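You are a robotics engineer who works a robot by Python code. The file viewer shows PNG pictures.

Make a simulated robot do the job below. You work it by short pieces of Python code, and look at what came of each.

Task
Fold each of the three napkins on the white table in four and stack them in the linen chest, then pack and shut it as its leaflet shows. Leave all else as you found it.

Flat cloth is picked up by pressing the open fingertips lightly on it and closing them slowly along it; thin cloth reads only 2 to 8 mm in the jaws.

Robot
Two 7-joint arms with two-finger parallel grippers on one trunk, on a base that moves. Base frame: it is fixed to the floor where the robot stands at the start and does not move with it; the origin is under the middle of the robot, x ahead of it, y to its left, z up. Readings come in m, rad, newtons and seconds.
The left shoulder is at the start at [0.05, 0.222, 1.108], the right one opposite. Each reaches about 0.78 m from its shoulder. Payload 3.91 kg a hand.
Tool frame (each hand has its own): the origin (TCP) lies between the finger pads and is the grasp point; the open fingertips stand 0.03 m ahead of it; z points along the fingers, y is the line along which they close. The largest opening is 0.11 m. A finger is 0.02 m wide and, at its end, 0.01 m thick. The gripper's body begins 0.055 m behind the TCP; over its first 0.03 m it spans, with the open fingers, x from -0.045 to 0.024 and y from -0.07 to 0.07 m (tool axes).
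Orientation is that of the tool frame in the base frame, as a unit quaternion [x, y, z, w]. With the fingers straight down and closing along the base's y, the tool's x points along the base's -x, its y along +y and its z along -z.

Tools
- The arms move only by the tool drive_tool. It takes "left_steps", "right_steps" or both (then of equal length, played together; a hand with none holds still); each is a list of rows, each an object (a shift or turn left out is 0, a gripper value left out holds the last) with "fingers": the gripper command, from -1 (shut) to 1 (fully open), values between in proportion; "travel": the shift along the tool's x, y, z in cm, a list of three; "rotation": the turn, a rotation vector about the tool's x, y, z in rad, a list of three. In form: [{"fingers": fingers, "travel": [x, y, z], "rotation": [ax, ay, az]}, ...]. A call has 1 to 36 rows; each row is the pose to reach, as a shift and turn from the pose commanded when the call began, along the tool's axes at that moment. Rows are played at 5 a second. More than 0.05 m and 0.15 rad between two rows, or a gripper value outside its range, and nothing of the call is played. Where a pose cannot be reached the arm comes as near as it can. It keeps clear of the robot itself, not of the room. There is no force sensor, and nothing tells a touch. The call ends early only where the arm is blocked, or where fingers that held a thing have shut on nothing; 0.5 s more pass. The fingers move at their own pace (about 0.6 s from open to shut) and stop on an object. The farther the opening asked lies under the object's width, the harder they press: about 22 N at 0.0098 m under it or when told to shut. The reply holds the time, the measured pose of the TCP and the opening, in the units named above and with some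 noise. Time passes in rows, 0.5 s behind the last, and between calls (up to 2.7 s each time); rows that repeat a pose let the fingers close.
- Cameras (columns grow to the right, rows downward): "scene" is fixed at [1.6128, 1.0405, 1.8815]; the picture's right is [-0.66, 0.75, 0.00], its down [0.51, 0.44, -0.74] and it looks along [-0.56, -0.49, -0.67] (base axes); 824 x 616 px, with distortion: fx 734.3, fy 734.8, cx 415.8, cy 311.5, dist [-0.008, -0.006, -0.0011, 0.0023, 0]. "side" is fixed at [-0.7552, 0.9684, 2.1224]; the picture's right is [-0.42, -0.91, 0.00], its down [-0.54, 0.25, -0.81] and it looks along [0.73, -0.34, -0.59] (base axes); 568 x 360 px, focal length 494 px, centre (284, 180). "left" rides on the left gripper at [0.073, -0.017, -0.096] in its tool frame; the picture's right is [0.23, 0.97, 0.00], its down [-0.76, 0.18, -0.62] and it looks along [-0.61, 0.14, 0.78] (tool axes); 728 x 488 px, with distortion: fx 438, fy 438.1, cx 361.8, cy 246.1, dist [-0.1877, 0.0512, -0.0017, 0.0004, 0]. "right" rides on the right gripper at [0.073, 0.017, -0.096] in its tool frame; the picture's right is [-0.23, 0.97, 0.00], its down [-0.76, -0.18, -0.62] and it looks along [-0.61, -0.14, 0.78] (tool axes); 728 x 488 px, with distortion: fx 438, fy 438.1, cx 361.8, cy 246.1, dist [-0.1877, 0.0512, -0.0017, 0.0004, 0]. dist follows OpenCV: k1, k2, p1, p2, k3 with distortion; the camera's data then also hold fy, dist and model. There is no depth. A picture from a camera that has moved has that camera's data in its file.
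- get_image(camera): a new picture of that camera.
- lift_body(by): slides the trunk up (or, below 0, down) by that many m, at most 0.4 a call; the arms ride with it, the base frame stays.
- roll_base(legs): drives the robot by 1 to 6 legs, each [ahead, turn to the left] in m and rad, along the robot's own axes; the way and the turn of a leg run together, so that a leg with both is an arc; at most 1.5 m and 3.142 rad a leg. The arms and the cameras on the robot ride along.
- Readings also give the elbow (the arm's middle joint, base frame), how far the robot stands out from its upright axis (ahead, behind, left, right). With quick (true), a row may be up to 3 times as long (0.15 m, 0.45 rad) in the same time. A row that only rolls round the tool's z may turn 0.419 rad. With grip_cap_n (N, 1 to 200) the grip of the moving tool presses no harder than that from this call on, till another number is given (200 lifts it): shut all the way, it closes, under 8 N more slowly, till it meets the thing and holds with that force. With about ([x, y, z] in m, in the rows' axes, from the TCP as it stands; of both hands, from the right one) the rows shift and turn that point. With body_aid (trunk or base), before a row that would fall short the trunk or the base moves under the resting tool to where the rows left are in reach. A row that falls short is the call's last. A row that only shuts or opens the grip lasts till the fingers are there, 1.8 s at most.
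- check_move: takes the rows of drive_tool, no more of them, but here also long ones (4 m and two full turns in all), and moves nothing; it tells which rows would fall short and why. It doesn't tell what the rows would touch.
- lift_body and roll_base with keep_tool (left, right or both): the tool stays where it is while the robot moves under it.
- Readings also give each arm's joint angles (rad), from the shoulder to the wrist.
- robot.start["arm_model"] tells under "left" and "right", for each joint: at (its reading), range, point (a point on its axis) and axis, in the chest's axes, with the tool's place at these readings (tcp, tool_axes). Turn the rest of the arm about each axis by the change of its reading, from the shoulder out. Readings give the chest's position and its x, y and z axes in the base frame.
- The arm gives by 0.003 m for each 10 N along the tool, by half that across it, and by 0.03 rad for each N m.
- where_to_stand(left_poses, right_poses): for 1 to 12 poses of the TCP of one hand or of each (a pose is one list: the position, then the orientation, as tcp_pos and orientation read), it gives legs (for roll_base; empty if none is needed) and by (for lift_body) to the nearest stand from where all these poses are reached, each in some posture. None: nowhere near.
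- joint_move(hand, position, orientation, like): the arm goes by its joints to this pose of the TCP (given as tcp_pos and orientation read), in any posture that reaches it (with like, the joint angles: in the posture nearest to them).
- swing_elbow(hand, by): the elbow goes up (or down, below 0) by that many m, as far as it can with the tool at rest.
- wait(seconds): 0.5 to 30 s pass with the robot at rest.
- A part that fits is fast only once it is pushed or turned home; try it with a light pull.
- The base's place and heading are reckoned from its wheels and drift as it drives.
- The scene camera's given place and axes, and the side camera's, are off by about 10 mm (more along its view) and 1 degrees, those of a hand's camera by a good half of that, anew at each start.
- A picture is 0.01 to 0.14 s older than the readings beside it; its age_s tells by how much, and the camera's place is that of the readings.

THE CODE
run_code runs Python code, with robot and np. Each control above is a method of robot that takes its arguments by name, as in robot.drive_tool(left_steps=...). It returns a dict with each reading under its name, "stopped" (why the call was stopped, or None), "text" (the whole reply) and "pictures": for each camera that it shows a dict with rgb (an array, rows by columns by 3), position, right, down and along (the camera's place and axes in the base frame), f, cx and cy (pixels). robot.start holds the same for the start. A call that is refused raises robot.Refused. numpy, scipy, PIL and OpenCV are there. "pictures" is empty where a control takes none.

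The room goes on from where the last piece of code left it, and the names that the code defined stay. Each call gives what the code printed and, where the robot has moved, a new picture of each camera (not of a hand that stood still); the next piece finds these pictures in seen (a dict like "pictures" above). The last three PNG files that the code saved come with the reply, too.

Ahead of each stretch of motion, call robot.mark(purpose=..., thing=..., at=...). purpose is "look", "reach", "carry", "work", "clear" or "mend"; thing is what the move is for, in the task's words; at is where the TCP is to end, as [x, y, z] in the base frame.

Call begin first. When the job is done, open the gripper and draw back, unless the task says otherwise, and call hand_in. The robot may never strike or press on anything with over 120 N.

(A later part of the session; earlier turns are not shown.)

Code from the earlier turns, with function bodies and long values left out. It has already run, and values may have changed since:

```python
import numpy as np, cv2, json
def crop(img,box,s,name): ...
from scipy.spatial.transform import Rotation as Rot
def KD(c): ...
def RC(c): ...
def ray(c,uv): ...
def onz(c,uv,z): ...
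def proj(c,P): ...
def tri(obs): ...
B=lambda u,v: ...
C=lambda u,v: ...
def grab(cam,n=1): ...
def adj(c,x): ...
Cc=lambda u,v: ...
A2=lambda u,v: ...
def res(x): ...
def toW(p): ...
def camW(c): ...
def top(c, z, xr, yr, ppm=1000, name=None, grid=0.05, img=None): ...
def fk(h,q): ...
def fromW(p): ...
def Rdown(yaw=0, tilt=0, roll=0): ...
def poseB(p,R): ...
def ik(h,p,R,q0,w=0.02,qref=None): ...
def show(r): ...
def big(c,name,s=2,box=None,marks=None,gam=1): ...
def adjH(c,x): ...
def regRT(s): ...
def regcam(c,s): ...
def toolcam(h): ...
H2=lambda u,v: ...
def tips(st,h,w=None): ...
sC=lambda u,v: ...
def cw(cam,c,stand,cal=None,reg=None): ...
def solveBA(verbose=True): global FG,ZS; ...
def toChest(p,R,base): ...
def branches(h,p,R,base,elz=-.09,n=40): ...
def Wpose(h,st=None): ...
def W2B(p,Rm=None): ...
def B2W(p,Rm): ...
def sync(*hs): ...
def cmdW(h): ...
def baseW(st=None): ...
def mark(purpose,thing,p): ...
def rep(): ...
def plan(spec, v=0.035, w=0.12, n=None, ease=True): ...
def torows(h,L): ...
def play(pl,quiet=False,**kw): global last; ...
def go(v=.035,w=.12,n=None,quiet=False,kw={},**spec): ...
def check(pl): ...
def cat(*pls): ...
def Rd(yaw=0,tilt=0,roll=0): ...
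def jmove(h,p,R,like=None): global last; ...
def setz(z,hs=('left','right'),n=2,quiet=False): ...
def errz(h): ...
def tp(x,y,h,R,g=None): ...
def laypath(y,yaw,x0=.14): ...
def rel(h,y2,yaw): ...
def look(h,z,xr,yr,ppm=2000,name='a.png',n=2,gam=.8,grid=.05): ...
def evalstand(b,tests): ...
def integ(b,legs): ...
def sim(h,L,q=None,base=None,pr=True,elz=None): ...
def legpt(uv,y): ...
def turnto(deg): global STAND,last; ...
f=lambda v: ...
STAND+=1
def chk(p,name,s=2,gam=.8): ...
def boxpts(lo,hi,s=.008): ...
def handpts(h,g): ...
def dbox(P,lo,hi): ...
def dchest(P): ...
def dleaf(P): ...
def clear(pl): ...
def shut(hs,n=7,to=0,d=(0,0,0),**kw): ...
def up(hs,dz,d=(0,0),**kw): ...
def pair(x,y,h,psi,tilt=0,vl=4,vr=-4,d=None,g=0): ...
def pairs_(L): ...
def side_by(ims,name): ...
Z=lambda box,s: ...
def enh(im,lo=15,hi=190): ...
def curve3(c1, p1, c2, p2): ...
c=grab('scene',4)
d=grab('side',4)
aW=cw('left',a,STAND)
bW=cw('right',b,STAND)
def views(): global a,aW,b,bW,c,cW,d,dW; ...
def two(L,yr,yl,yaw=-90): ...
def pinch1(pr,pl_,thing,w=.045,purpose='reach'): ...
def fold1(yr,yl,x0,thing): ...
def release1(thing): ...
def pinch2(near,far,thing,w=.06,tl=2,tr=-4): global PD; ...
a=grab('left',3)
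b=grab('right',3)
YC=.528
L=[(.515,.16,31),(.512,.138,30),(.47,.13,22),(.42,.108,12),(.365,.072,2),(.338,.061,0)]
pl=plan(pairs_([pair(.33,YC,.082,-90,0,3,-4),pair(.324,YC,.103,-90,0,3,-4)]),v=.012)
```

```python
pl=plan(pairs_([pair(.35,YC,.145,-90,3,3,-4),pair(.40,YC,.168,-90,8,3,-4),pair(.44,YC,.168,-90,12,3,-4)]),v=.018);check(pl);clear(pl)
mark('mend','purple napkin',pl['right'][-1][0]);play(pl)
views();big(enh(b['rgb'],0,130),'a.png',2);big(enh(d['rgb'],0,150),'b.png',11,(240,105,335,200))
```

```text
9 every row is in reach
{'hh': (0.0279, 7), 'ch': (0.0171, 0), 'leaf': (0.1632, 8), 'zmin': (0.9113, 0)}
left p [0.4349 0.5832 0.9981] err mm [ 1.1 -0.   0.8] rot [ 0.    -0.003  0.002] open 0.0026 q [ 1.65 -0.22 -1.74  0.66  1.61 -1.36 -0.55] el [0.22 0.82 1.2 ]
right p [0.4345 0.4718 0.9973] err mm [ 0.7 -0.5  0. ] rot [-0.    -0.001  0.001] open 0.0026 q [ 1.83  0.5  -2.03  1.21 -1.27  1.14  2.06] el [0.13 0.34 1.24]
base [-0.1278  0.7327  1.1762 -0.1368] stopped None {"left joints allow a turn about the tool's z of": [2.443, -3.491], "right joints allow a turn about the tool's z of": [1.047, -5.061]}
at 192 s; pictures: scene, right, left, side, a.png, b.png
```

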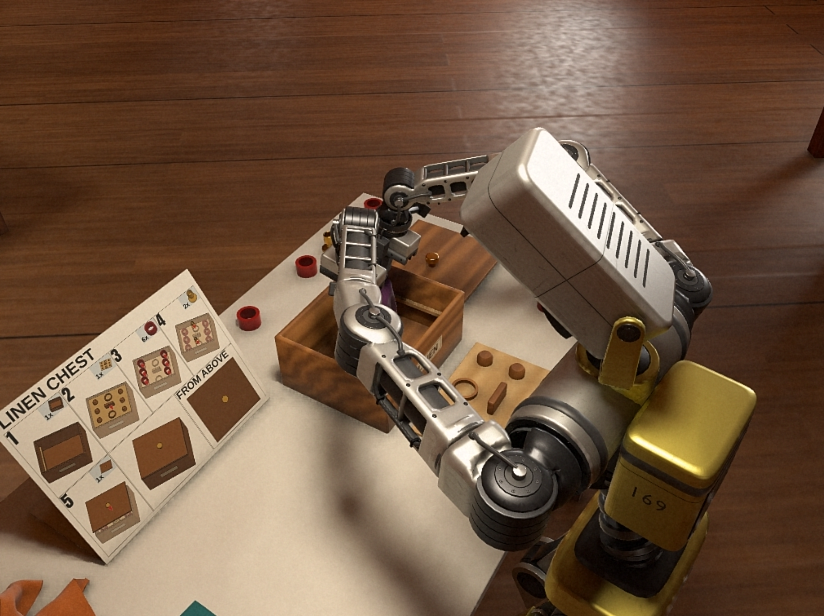

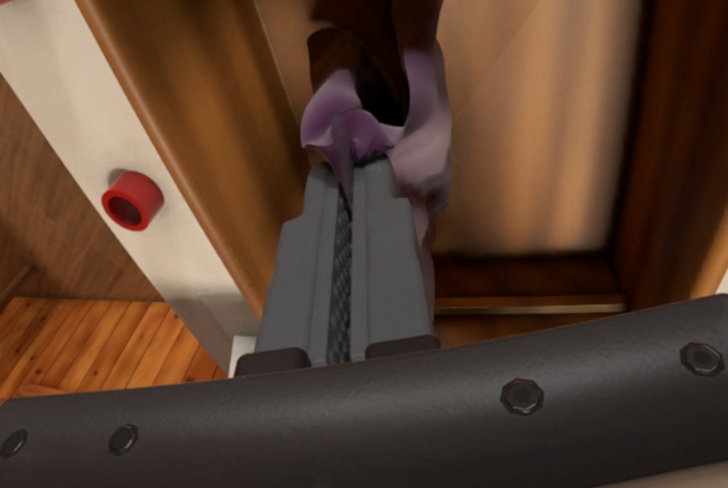

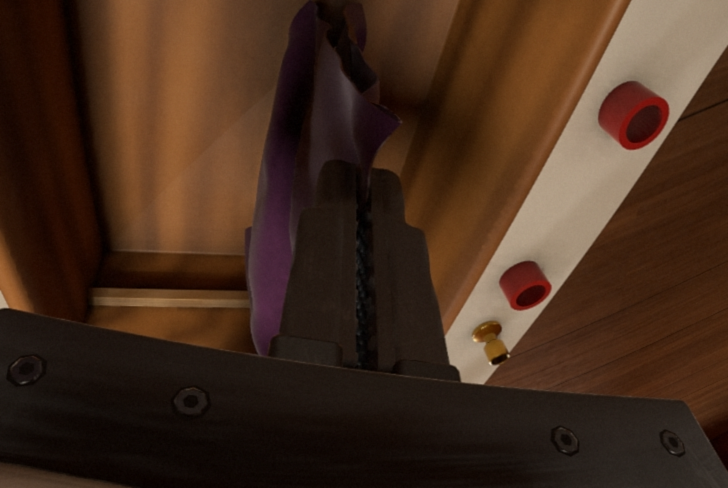

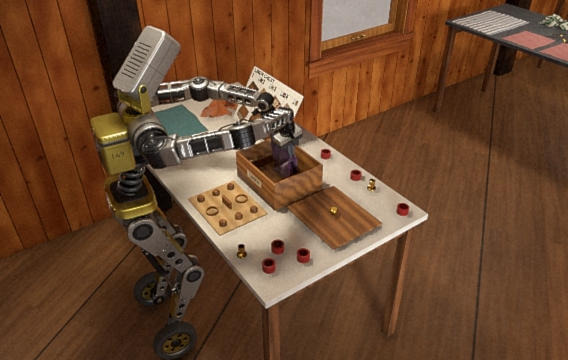

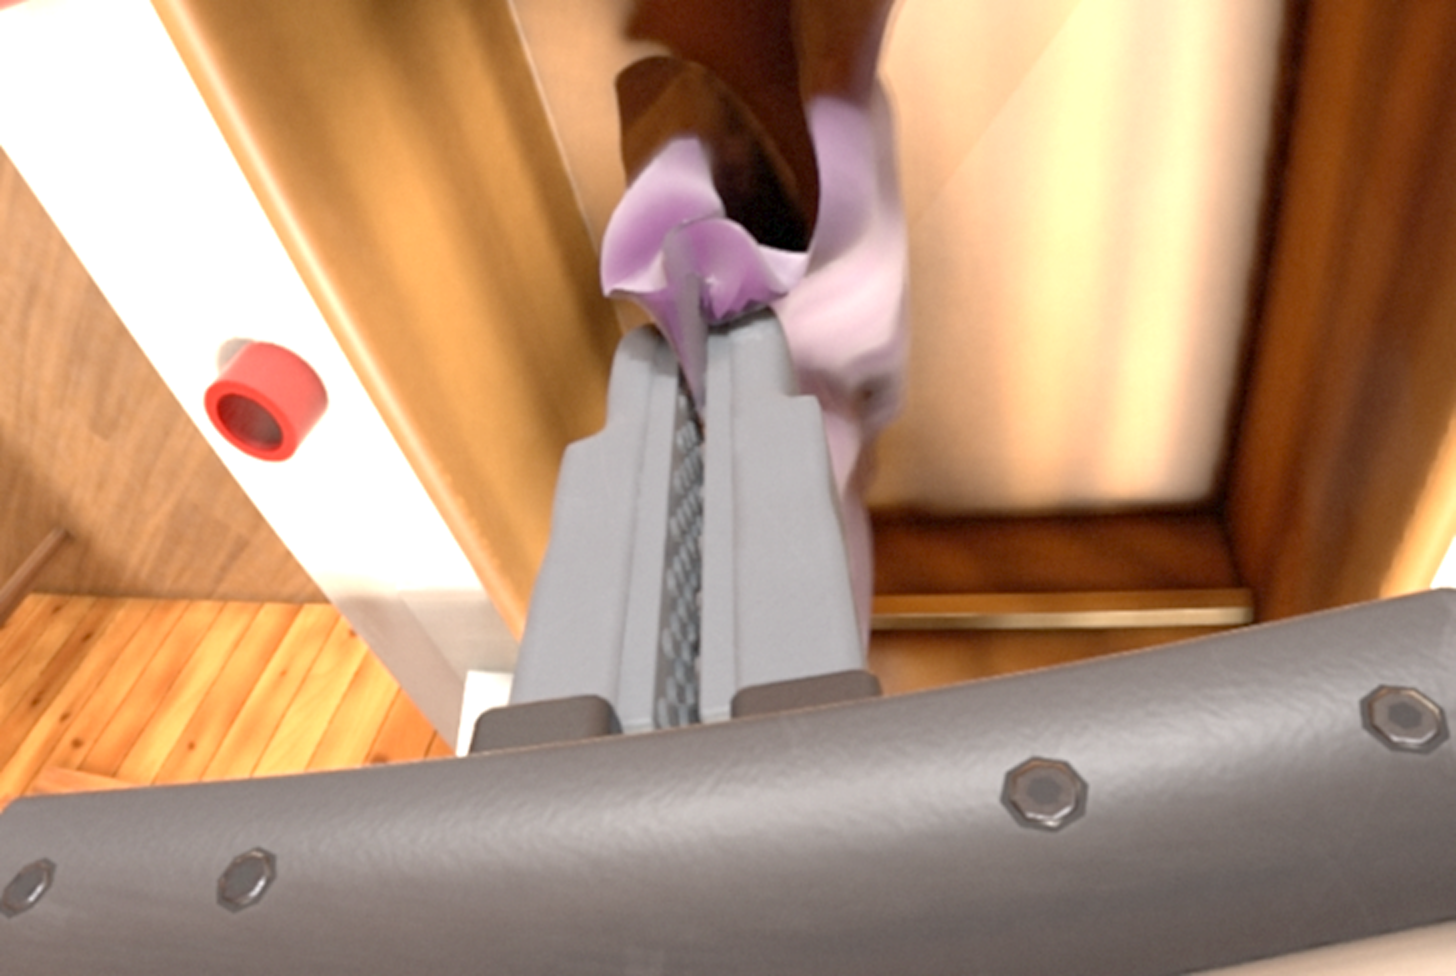

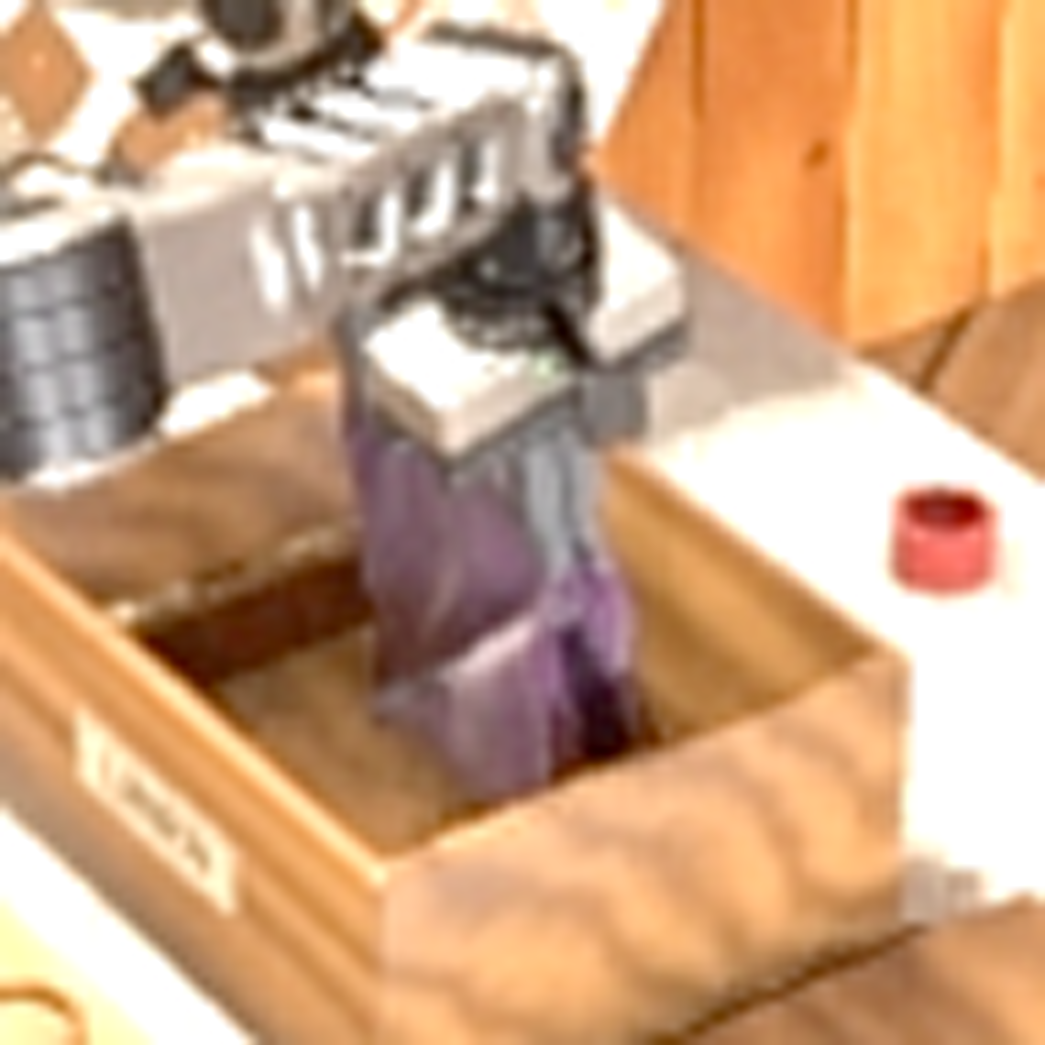

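```python
p,R=cmdW('right');ex=np.array([1.,0,0]);ez=R[:,2]
pl=plan(dict(right=[(p-.002*ex,R,.035),(p-.012*ex+.006*ez,R,.085),(p-.016*ex+.042*ez,R,.085)]),v=[.002,.008,.018]);clear(pl)
mark('mend','purple napkin',pl['right'][-1][0]);play(pl)
b=grab('right',2);big(enh(b['rgb'],0,130),'a.png',2);d=grab('side',3);big(enh(d['rgb'],0,150),'b.png',11,(240,105,335,200))
```

```text
{'hh': (0.0273, 5), 'ch': (0.05, 5), 'leaf': (0.2038, 5), 'zmin': (0.9154, 5)}
left p [0.4346 0.5831 0.9983] err mm [ 0.9 -0.1  1. ] rot [ 0.    -0.003  0.002] open 0.0026 q [ 1.65 -0.22 -1.74  0.66  1.61 -1.36 -0.55] el [0.22 0.82 1.2 ]
right p [0.4272 0.4753 0.9556] err mm [ 0.7  0.1 -0.7] rot [0.002 0.001 0.001] open 0.0851 q [ 1.78  0.5  -2.08  1.25 -1.3   1.04  2.09] el [0.14 0.34 1.22]
base [-0.1279  0.7326  1.1775 -0.1368] stopped None {"right joints allow a turn about the tool's z of": [0.873, -5.061]}
at 194 s; pictures: scene, right, side, a.png, b.png
```

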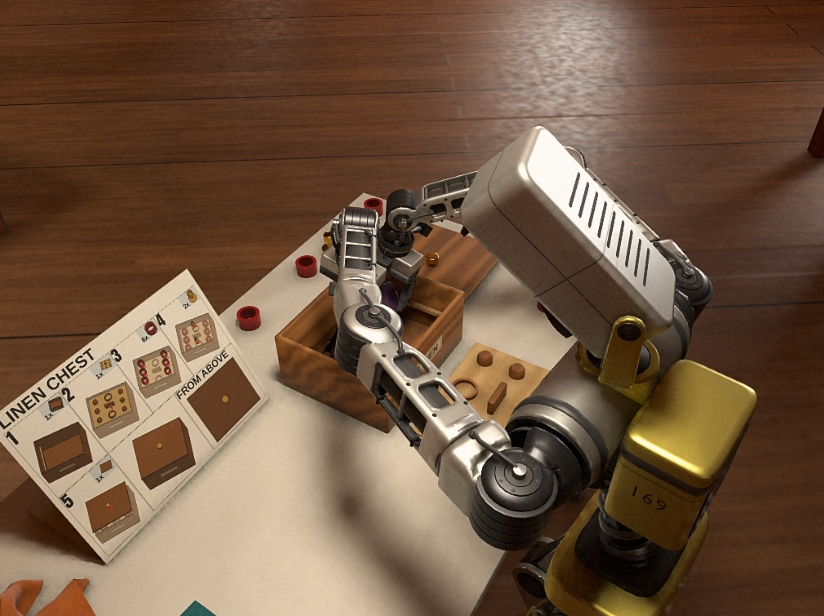

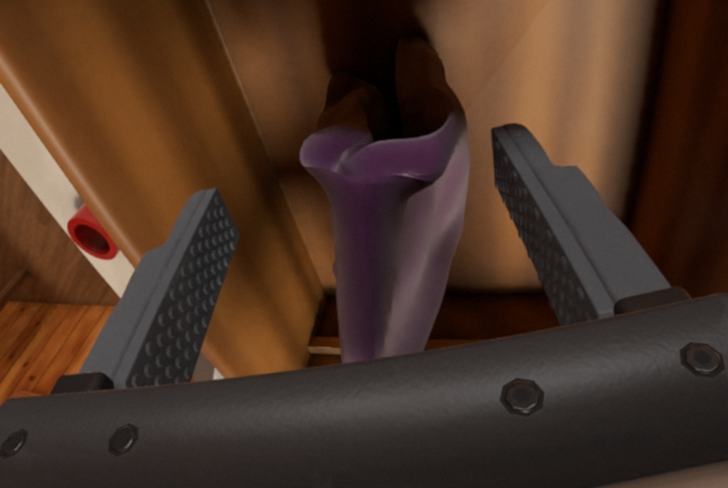

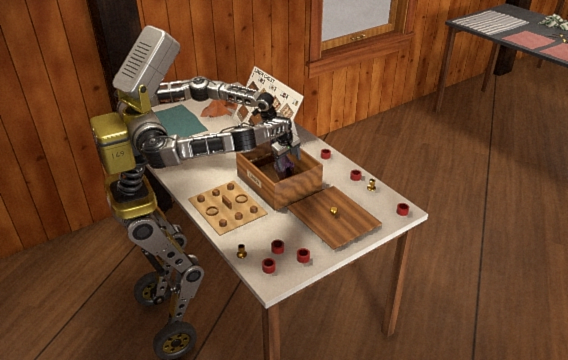

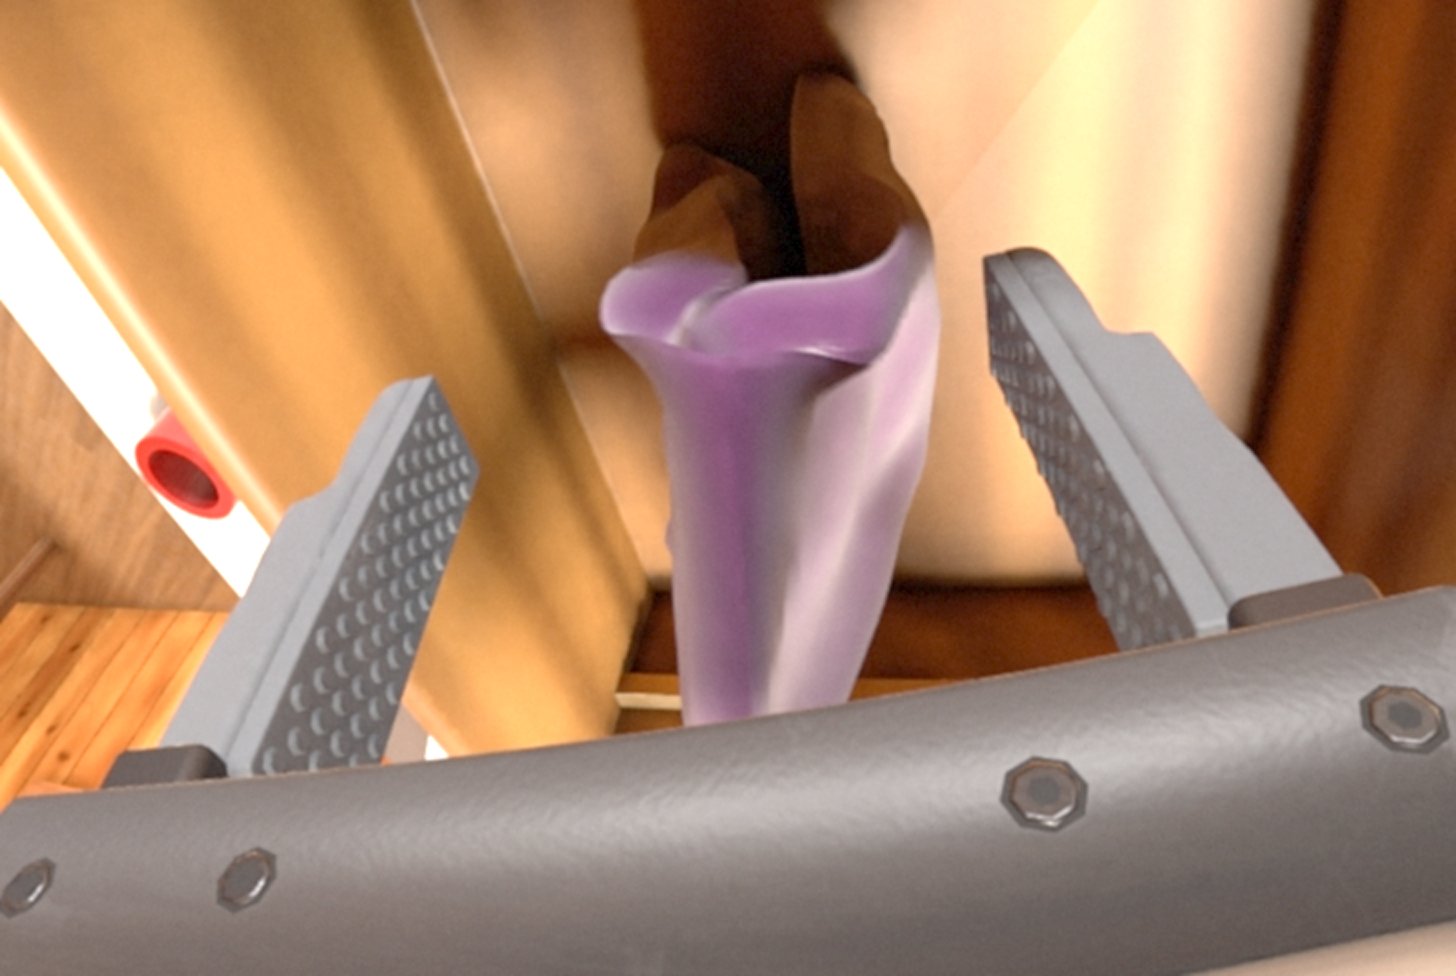

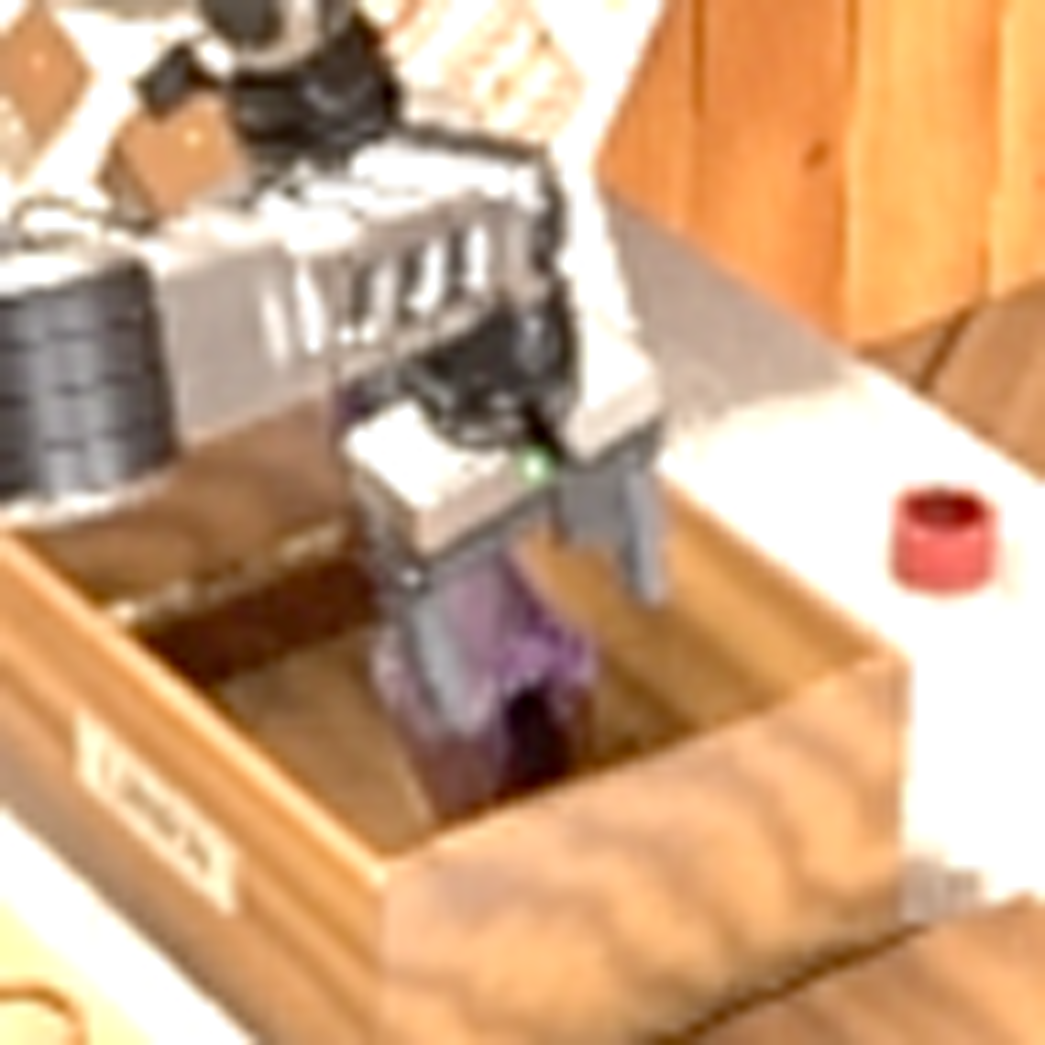

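```python
bW=cw('right',b,STAND);dW=cw('side',d,None);zd=Z((240,105),11)
for p1,p2 in[((715,355),(548,632)),((602,315),(592,660)),((868,365),(480,655)),((912,235),(470,700))]:
    print(tri([(bW,H2(*p1)),(dW,zd(*p2))]))
print('ends',onz(bW,H2(830,72),.808),onz(bW,H2(685,143),.808))
p,R=Wpose('right');print(p+.03*R[:,2])
a=grab('left',2);big(enh(a['rgb'],0,130),'a.png',2);
```

```text
(array([0.4238, 0.4621, 0.9475]), [0.0009, 0.0009])
(array([0.4514, 0.4711, 0.9188]), [0.0008, 0.0008])
(array([0.4066, 0.4792, 0.932 ]), [0.0034, 0.0034])
(array([0.397 , 0.4671, 0.921 ]), [0.0063, 0.0063])
ends [0.425  0.4714 0.808 ] [0.4674 0.4843 0.808 ]
[0.4334 0.4775 0.9263]
at 194 s; pictures: a.png
```

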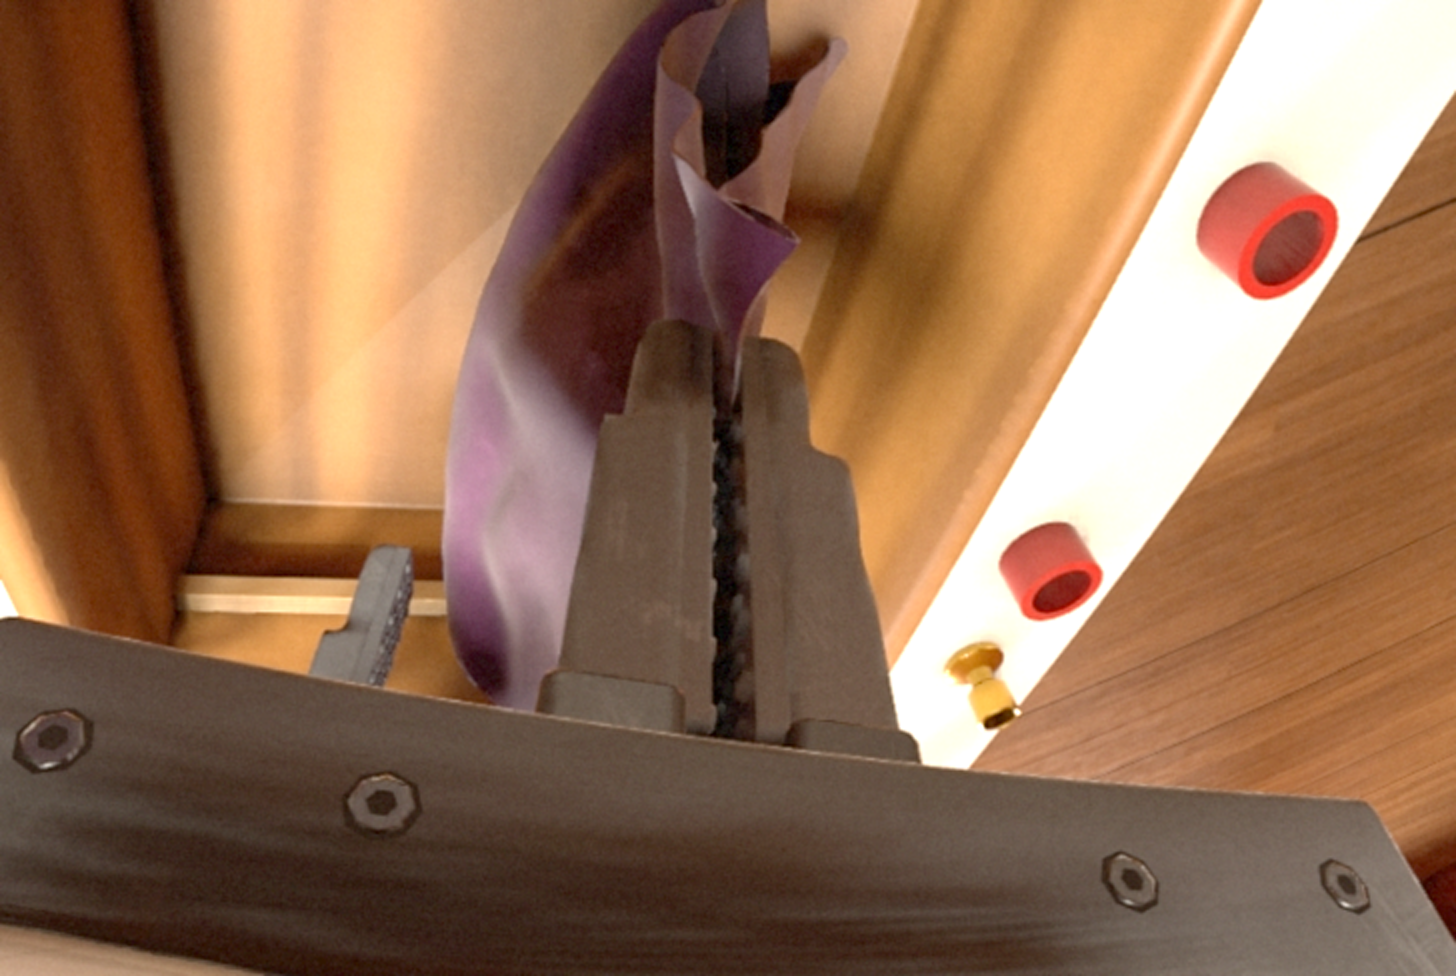

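```python
def Rr_(t,v): return Rot.from_euler('y',-np.radians(t)).as_matrix()@Rot.from_euler('z',-np.pi/2).as_matrix()@Rd(-180,v)
print(Rr_(8,-25)[:,2])
pl=plan(dict(right=[tp(.431,.498,.108,Rr_(8,-23),.085)]),v=.015,w=.1);check(pl);clear(pl);play(pl,quiet=True)
shut(['right'],7,d=(.008,0,.002))
views();big(enh(b['rgb'],0,130),'a.png',2);big(enh(a['rgb'],0,130),'b.png',2)
```

```text
[ 0.1261  0.4226 -0.8975]
5 every row is in reach
{'hh': (0.0301, 0), 'ch': (0.035, 4), 'leaf': (0.2048, 0), 'zmin': (0.8968, 4)}
left p [0.4345 0.5832 0.9984] err mm [ 0.8 -0.1  1.1] rot [ 0.    -0.003  0.002] open 0.0026 q [ 1.65 -0.22 -1.74  0.66  1.61 -1.36 -0.55] el [0.22 0.82 1.2 ]
right p [0.4361 0.4862 0.9374] err mm [ 0.9 -0.1  0.1] rot [ 0.001  0.002 -0.004] open 0.003 q [ 1.59  0.52 -1.87  1.   -1.02  1.1   1.74] el [0.14 0.34 1.18]
base [-0.1278  0.7327  1.1775 -0.1368] stopped None {"right joints allow a turn about the tool's z of": [1.571, -4.712]}
at 198 s; pictures: scene, right, side, a.png, b.png
```

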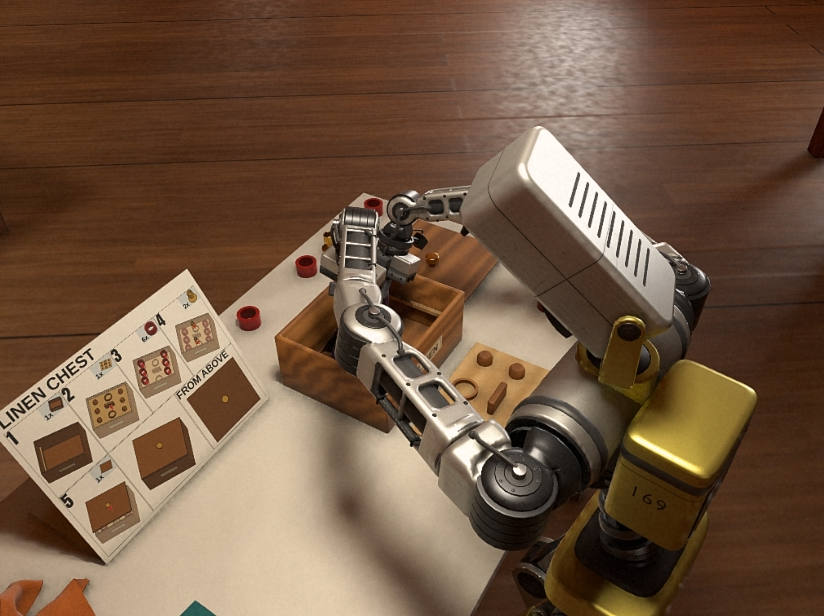

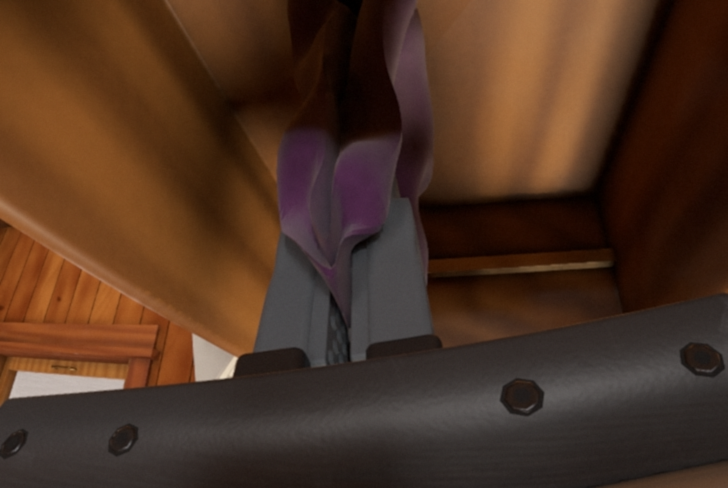

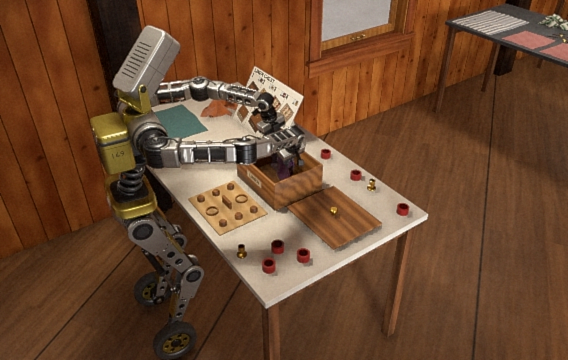

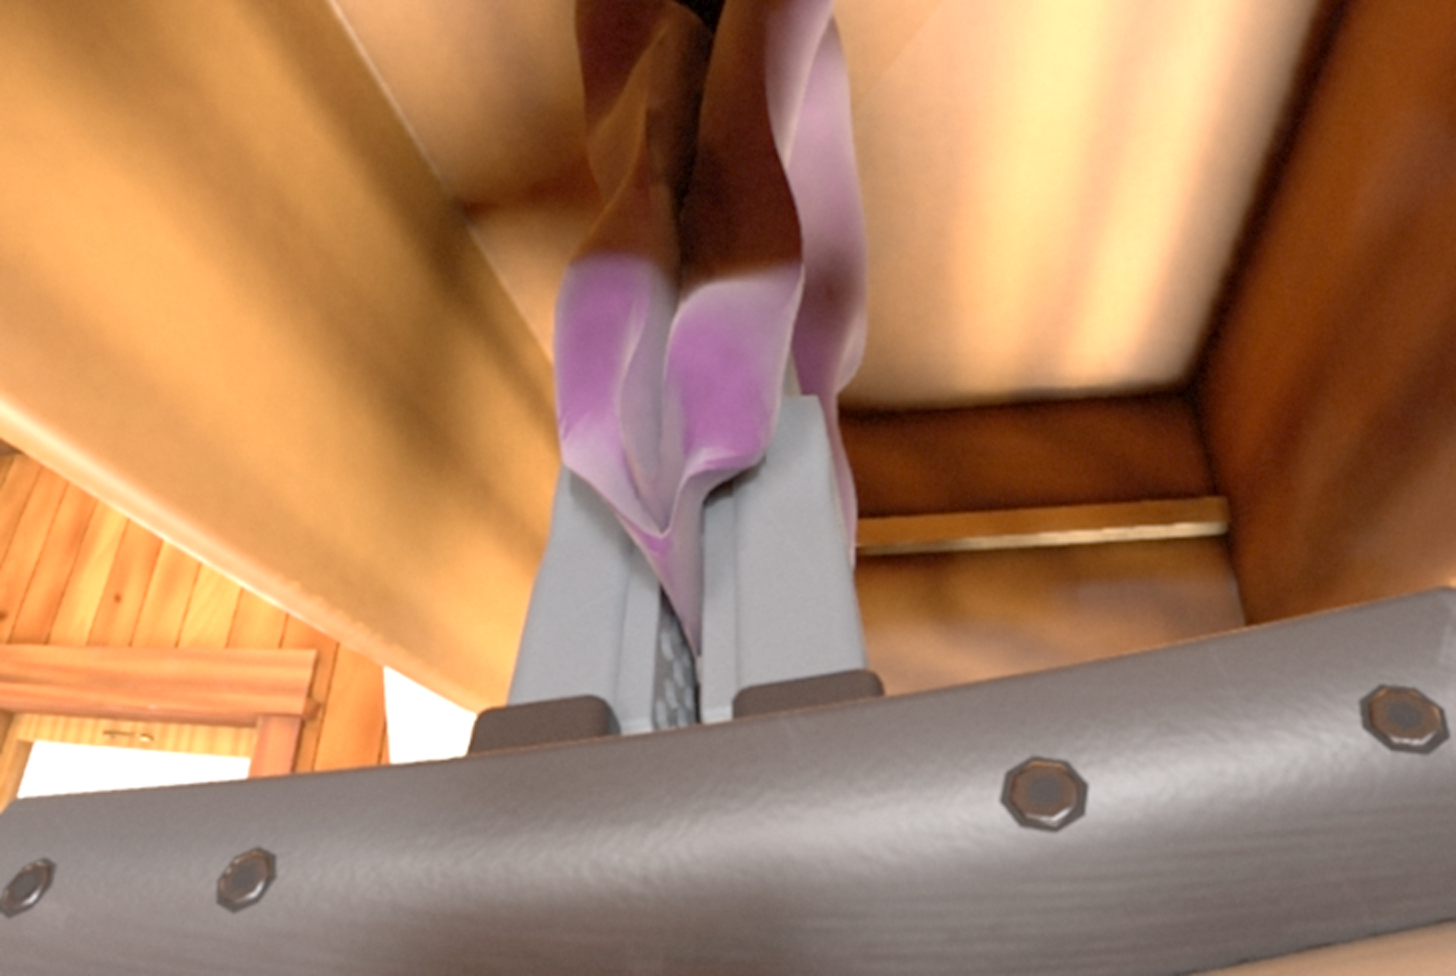

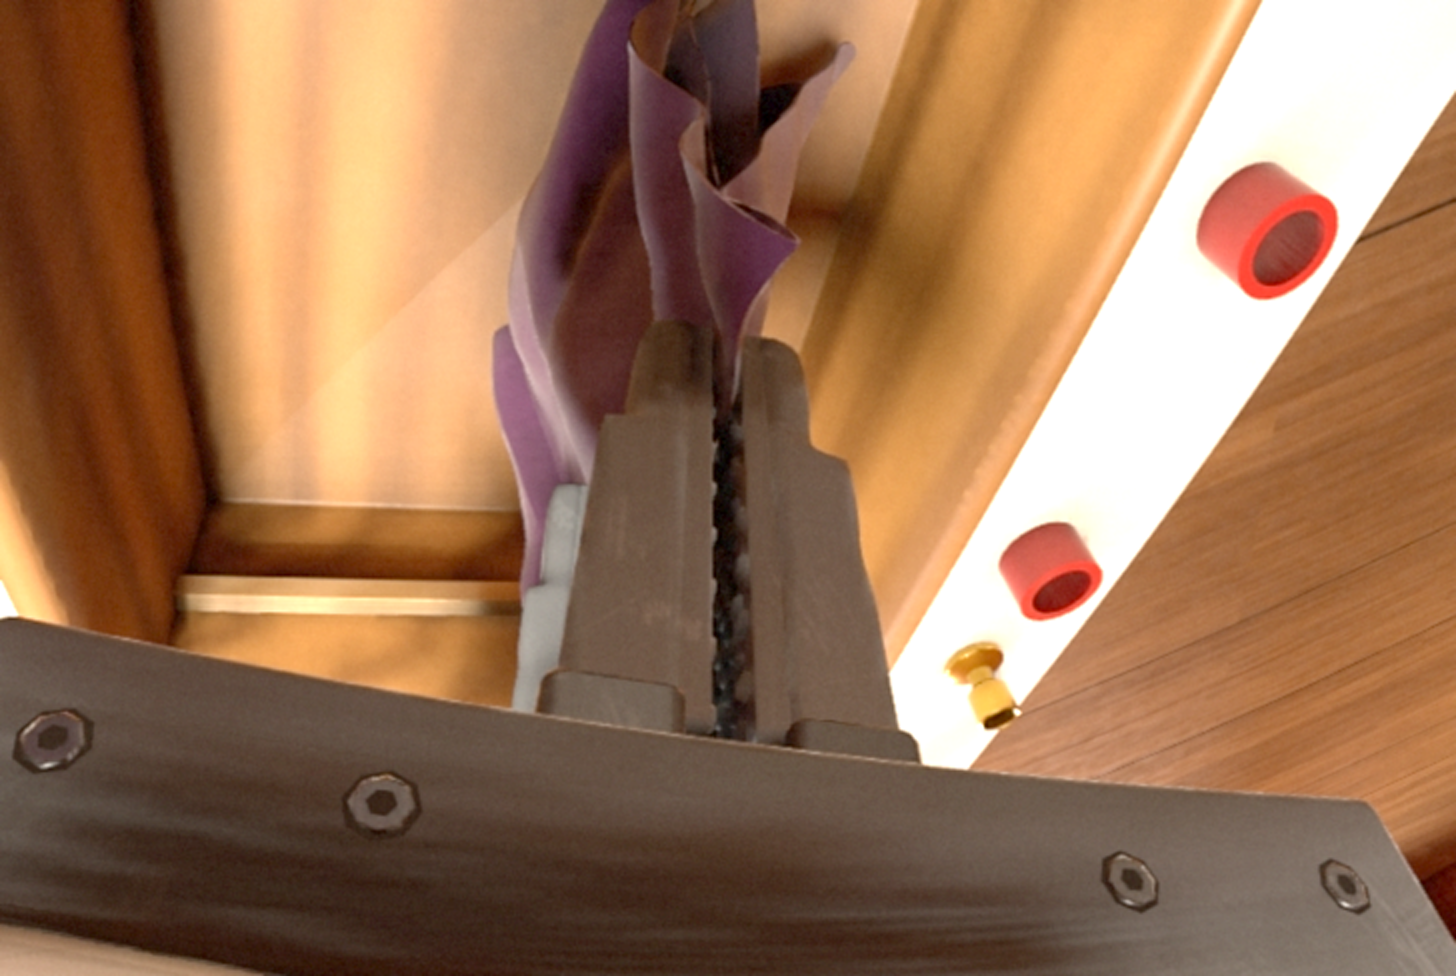

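```python
rep()
views()
big(c,'c.png',2); big(a,'a.png',1.5); big(b,'b.png',1.5)
```

```text
left p [0.4345 0.5832 0.9984] err mm [ 0.8 -0.1  1.1] rot [ 0.    -0.003  0.002] open 0.0026 q [ 1.65 -0.22 -1.74  0.66  1.61 -1.36 -0.55] el [0.22 0.82 1.2 ]
right p [0.4361 0.4862 0.9374] err mm [ 0.9 -0.1  0.1] rot [ 0.001  0.002 -0.004] open 0.003 q [ 1.59  0.52 -1.87  1.   -1.02  1.1   1.74] el [0.14 0.34 1.18]
base [-0.1278  0.7327  1.1775 -0.1368] stopped None {"right joints allow a turn about the tool's z of": [1.571, -4.712]}
at 198 s; pictures: c.png, a.png, b.png
```

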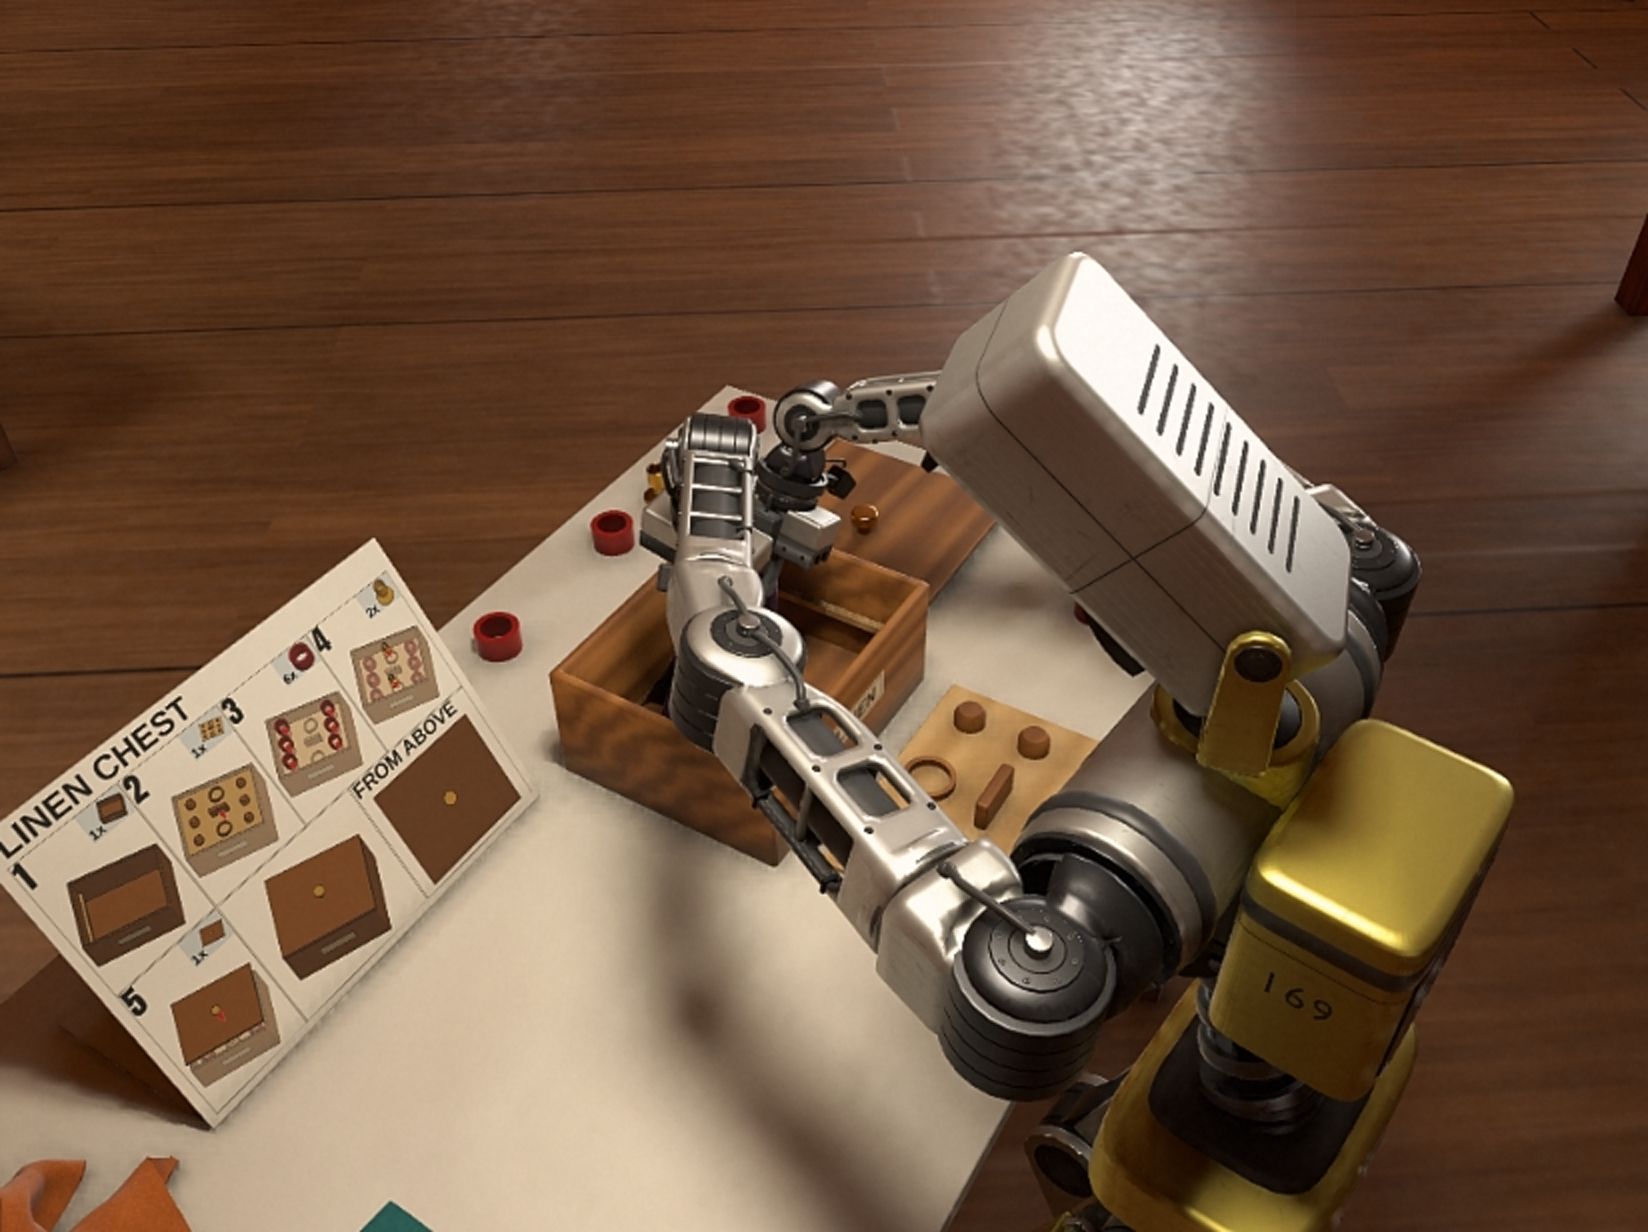

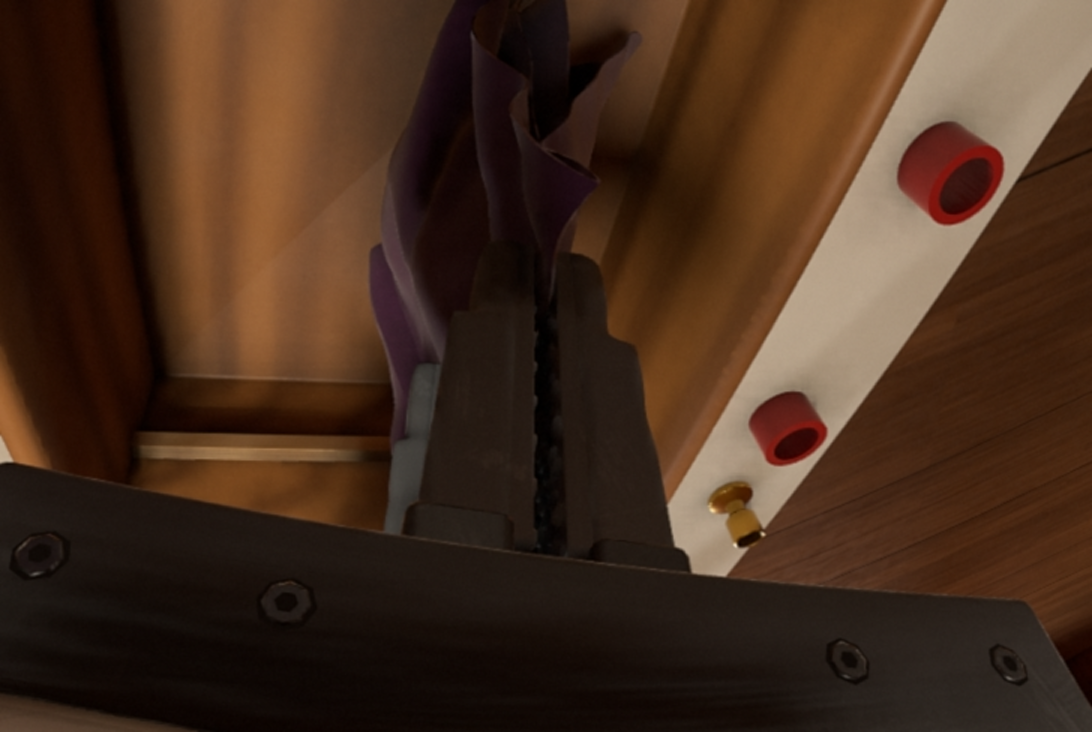

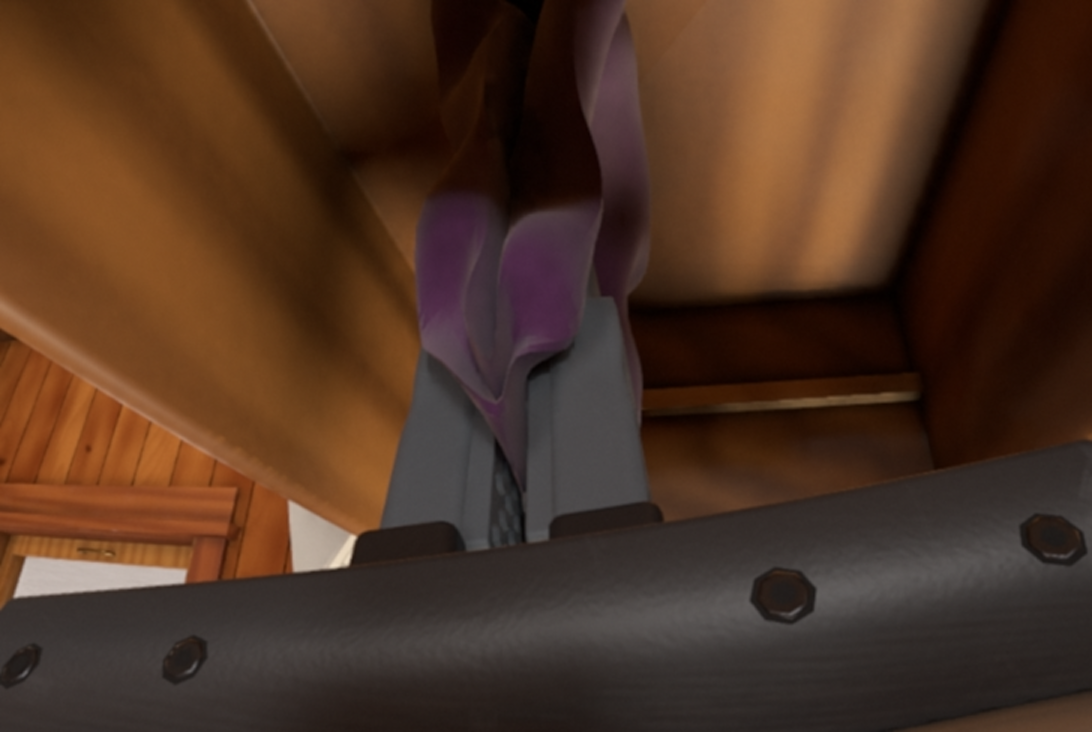

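```python
def pr2(x,h,t,dh=.02,yl=.581,yr=.478,g=0):
    L=pair(x,.528,h,-90,t,3,-4,g=g)['left'];R=L[1]
    l=tp(x,yl,h,R,g);Rr=Rr_(t,-4)
    dn=Rot.from_euler('y',-np.radians(t)).as_matrix()@[0,0,-1]
    r=tp(x+dn[0]*dh,yr,h+dn[2]*dh,Rr,g)
    return {'left':l,'right':r}
pl=plan(pairs_([pr2(.455,.19,16,dh=.03,yr=.482),pr2(.49,.185,26),pr2(.503,.165,29)]),v=.018);check(pl);clear(pl)
print(pl['right'][-1][0],pl['left'][-1][0])
```

```text
8 every row is in reach
{'hh': (0.0218, 3), 'ch': (0.0224, 7), 'leaf': (0.1278, 7), 'zmin': (0.9157, 0)}
[0.4982 0.4759 0.9737] [0.4885 0.5826 0.9912]
at 198 s; pictures: scene, side
```

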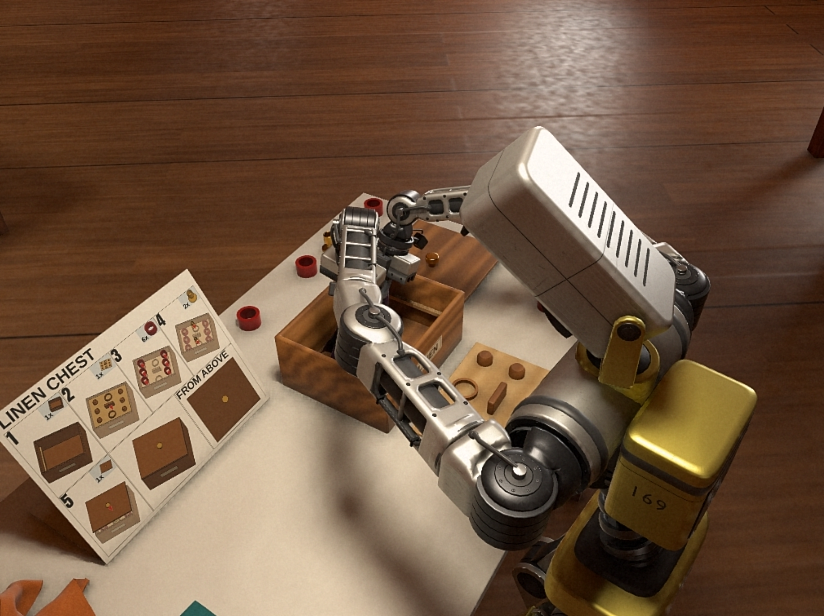

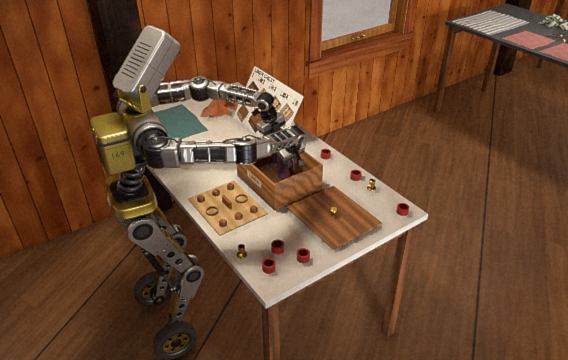

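```python
mark('carry','purple napkin',pl['right'][-1][0]);play(pl)
views()
big(a,'a.png',1.5,gam=.6); big(b,'b.png',1.5,gam=.6); big(d,'d.png',6,(230,130,340,220),gam=.6)
```

```text
left p [0.4892 0.5815 0.9921] err mm [ 0.8 -1.1  0.9] rot [-0.005 -0.001 -0.001] open 0.0026 q [ 1.63 -0.24 -1.86  0.63  1.44 -1.13 -0.48] el [0.22 0.82 1.19]
right p [0.4984 0.4756 0.9734] err mm [ 0.2 -0.3 -0.3] rot [-0.004 -0.    -0.001] open 0.003 q [ 1.74  0.44 -2.06  1.12 -1.45  0.8   2.12] el [0.15 0.36 1.22]
base [-0.128   0.7326  1.1777 -0.1368] stopped None {"left joints allow a turn about the tool's z of": [2.443, -2.443], "right joints allow a turn about the tool's z of": [0.873, -5.061]}
at 200 s; pictures: scene, right, left, side, a.png, b.png, d.png
```

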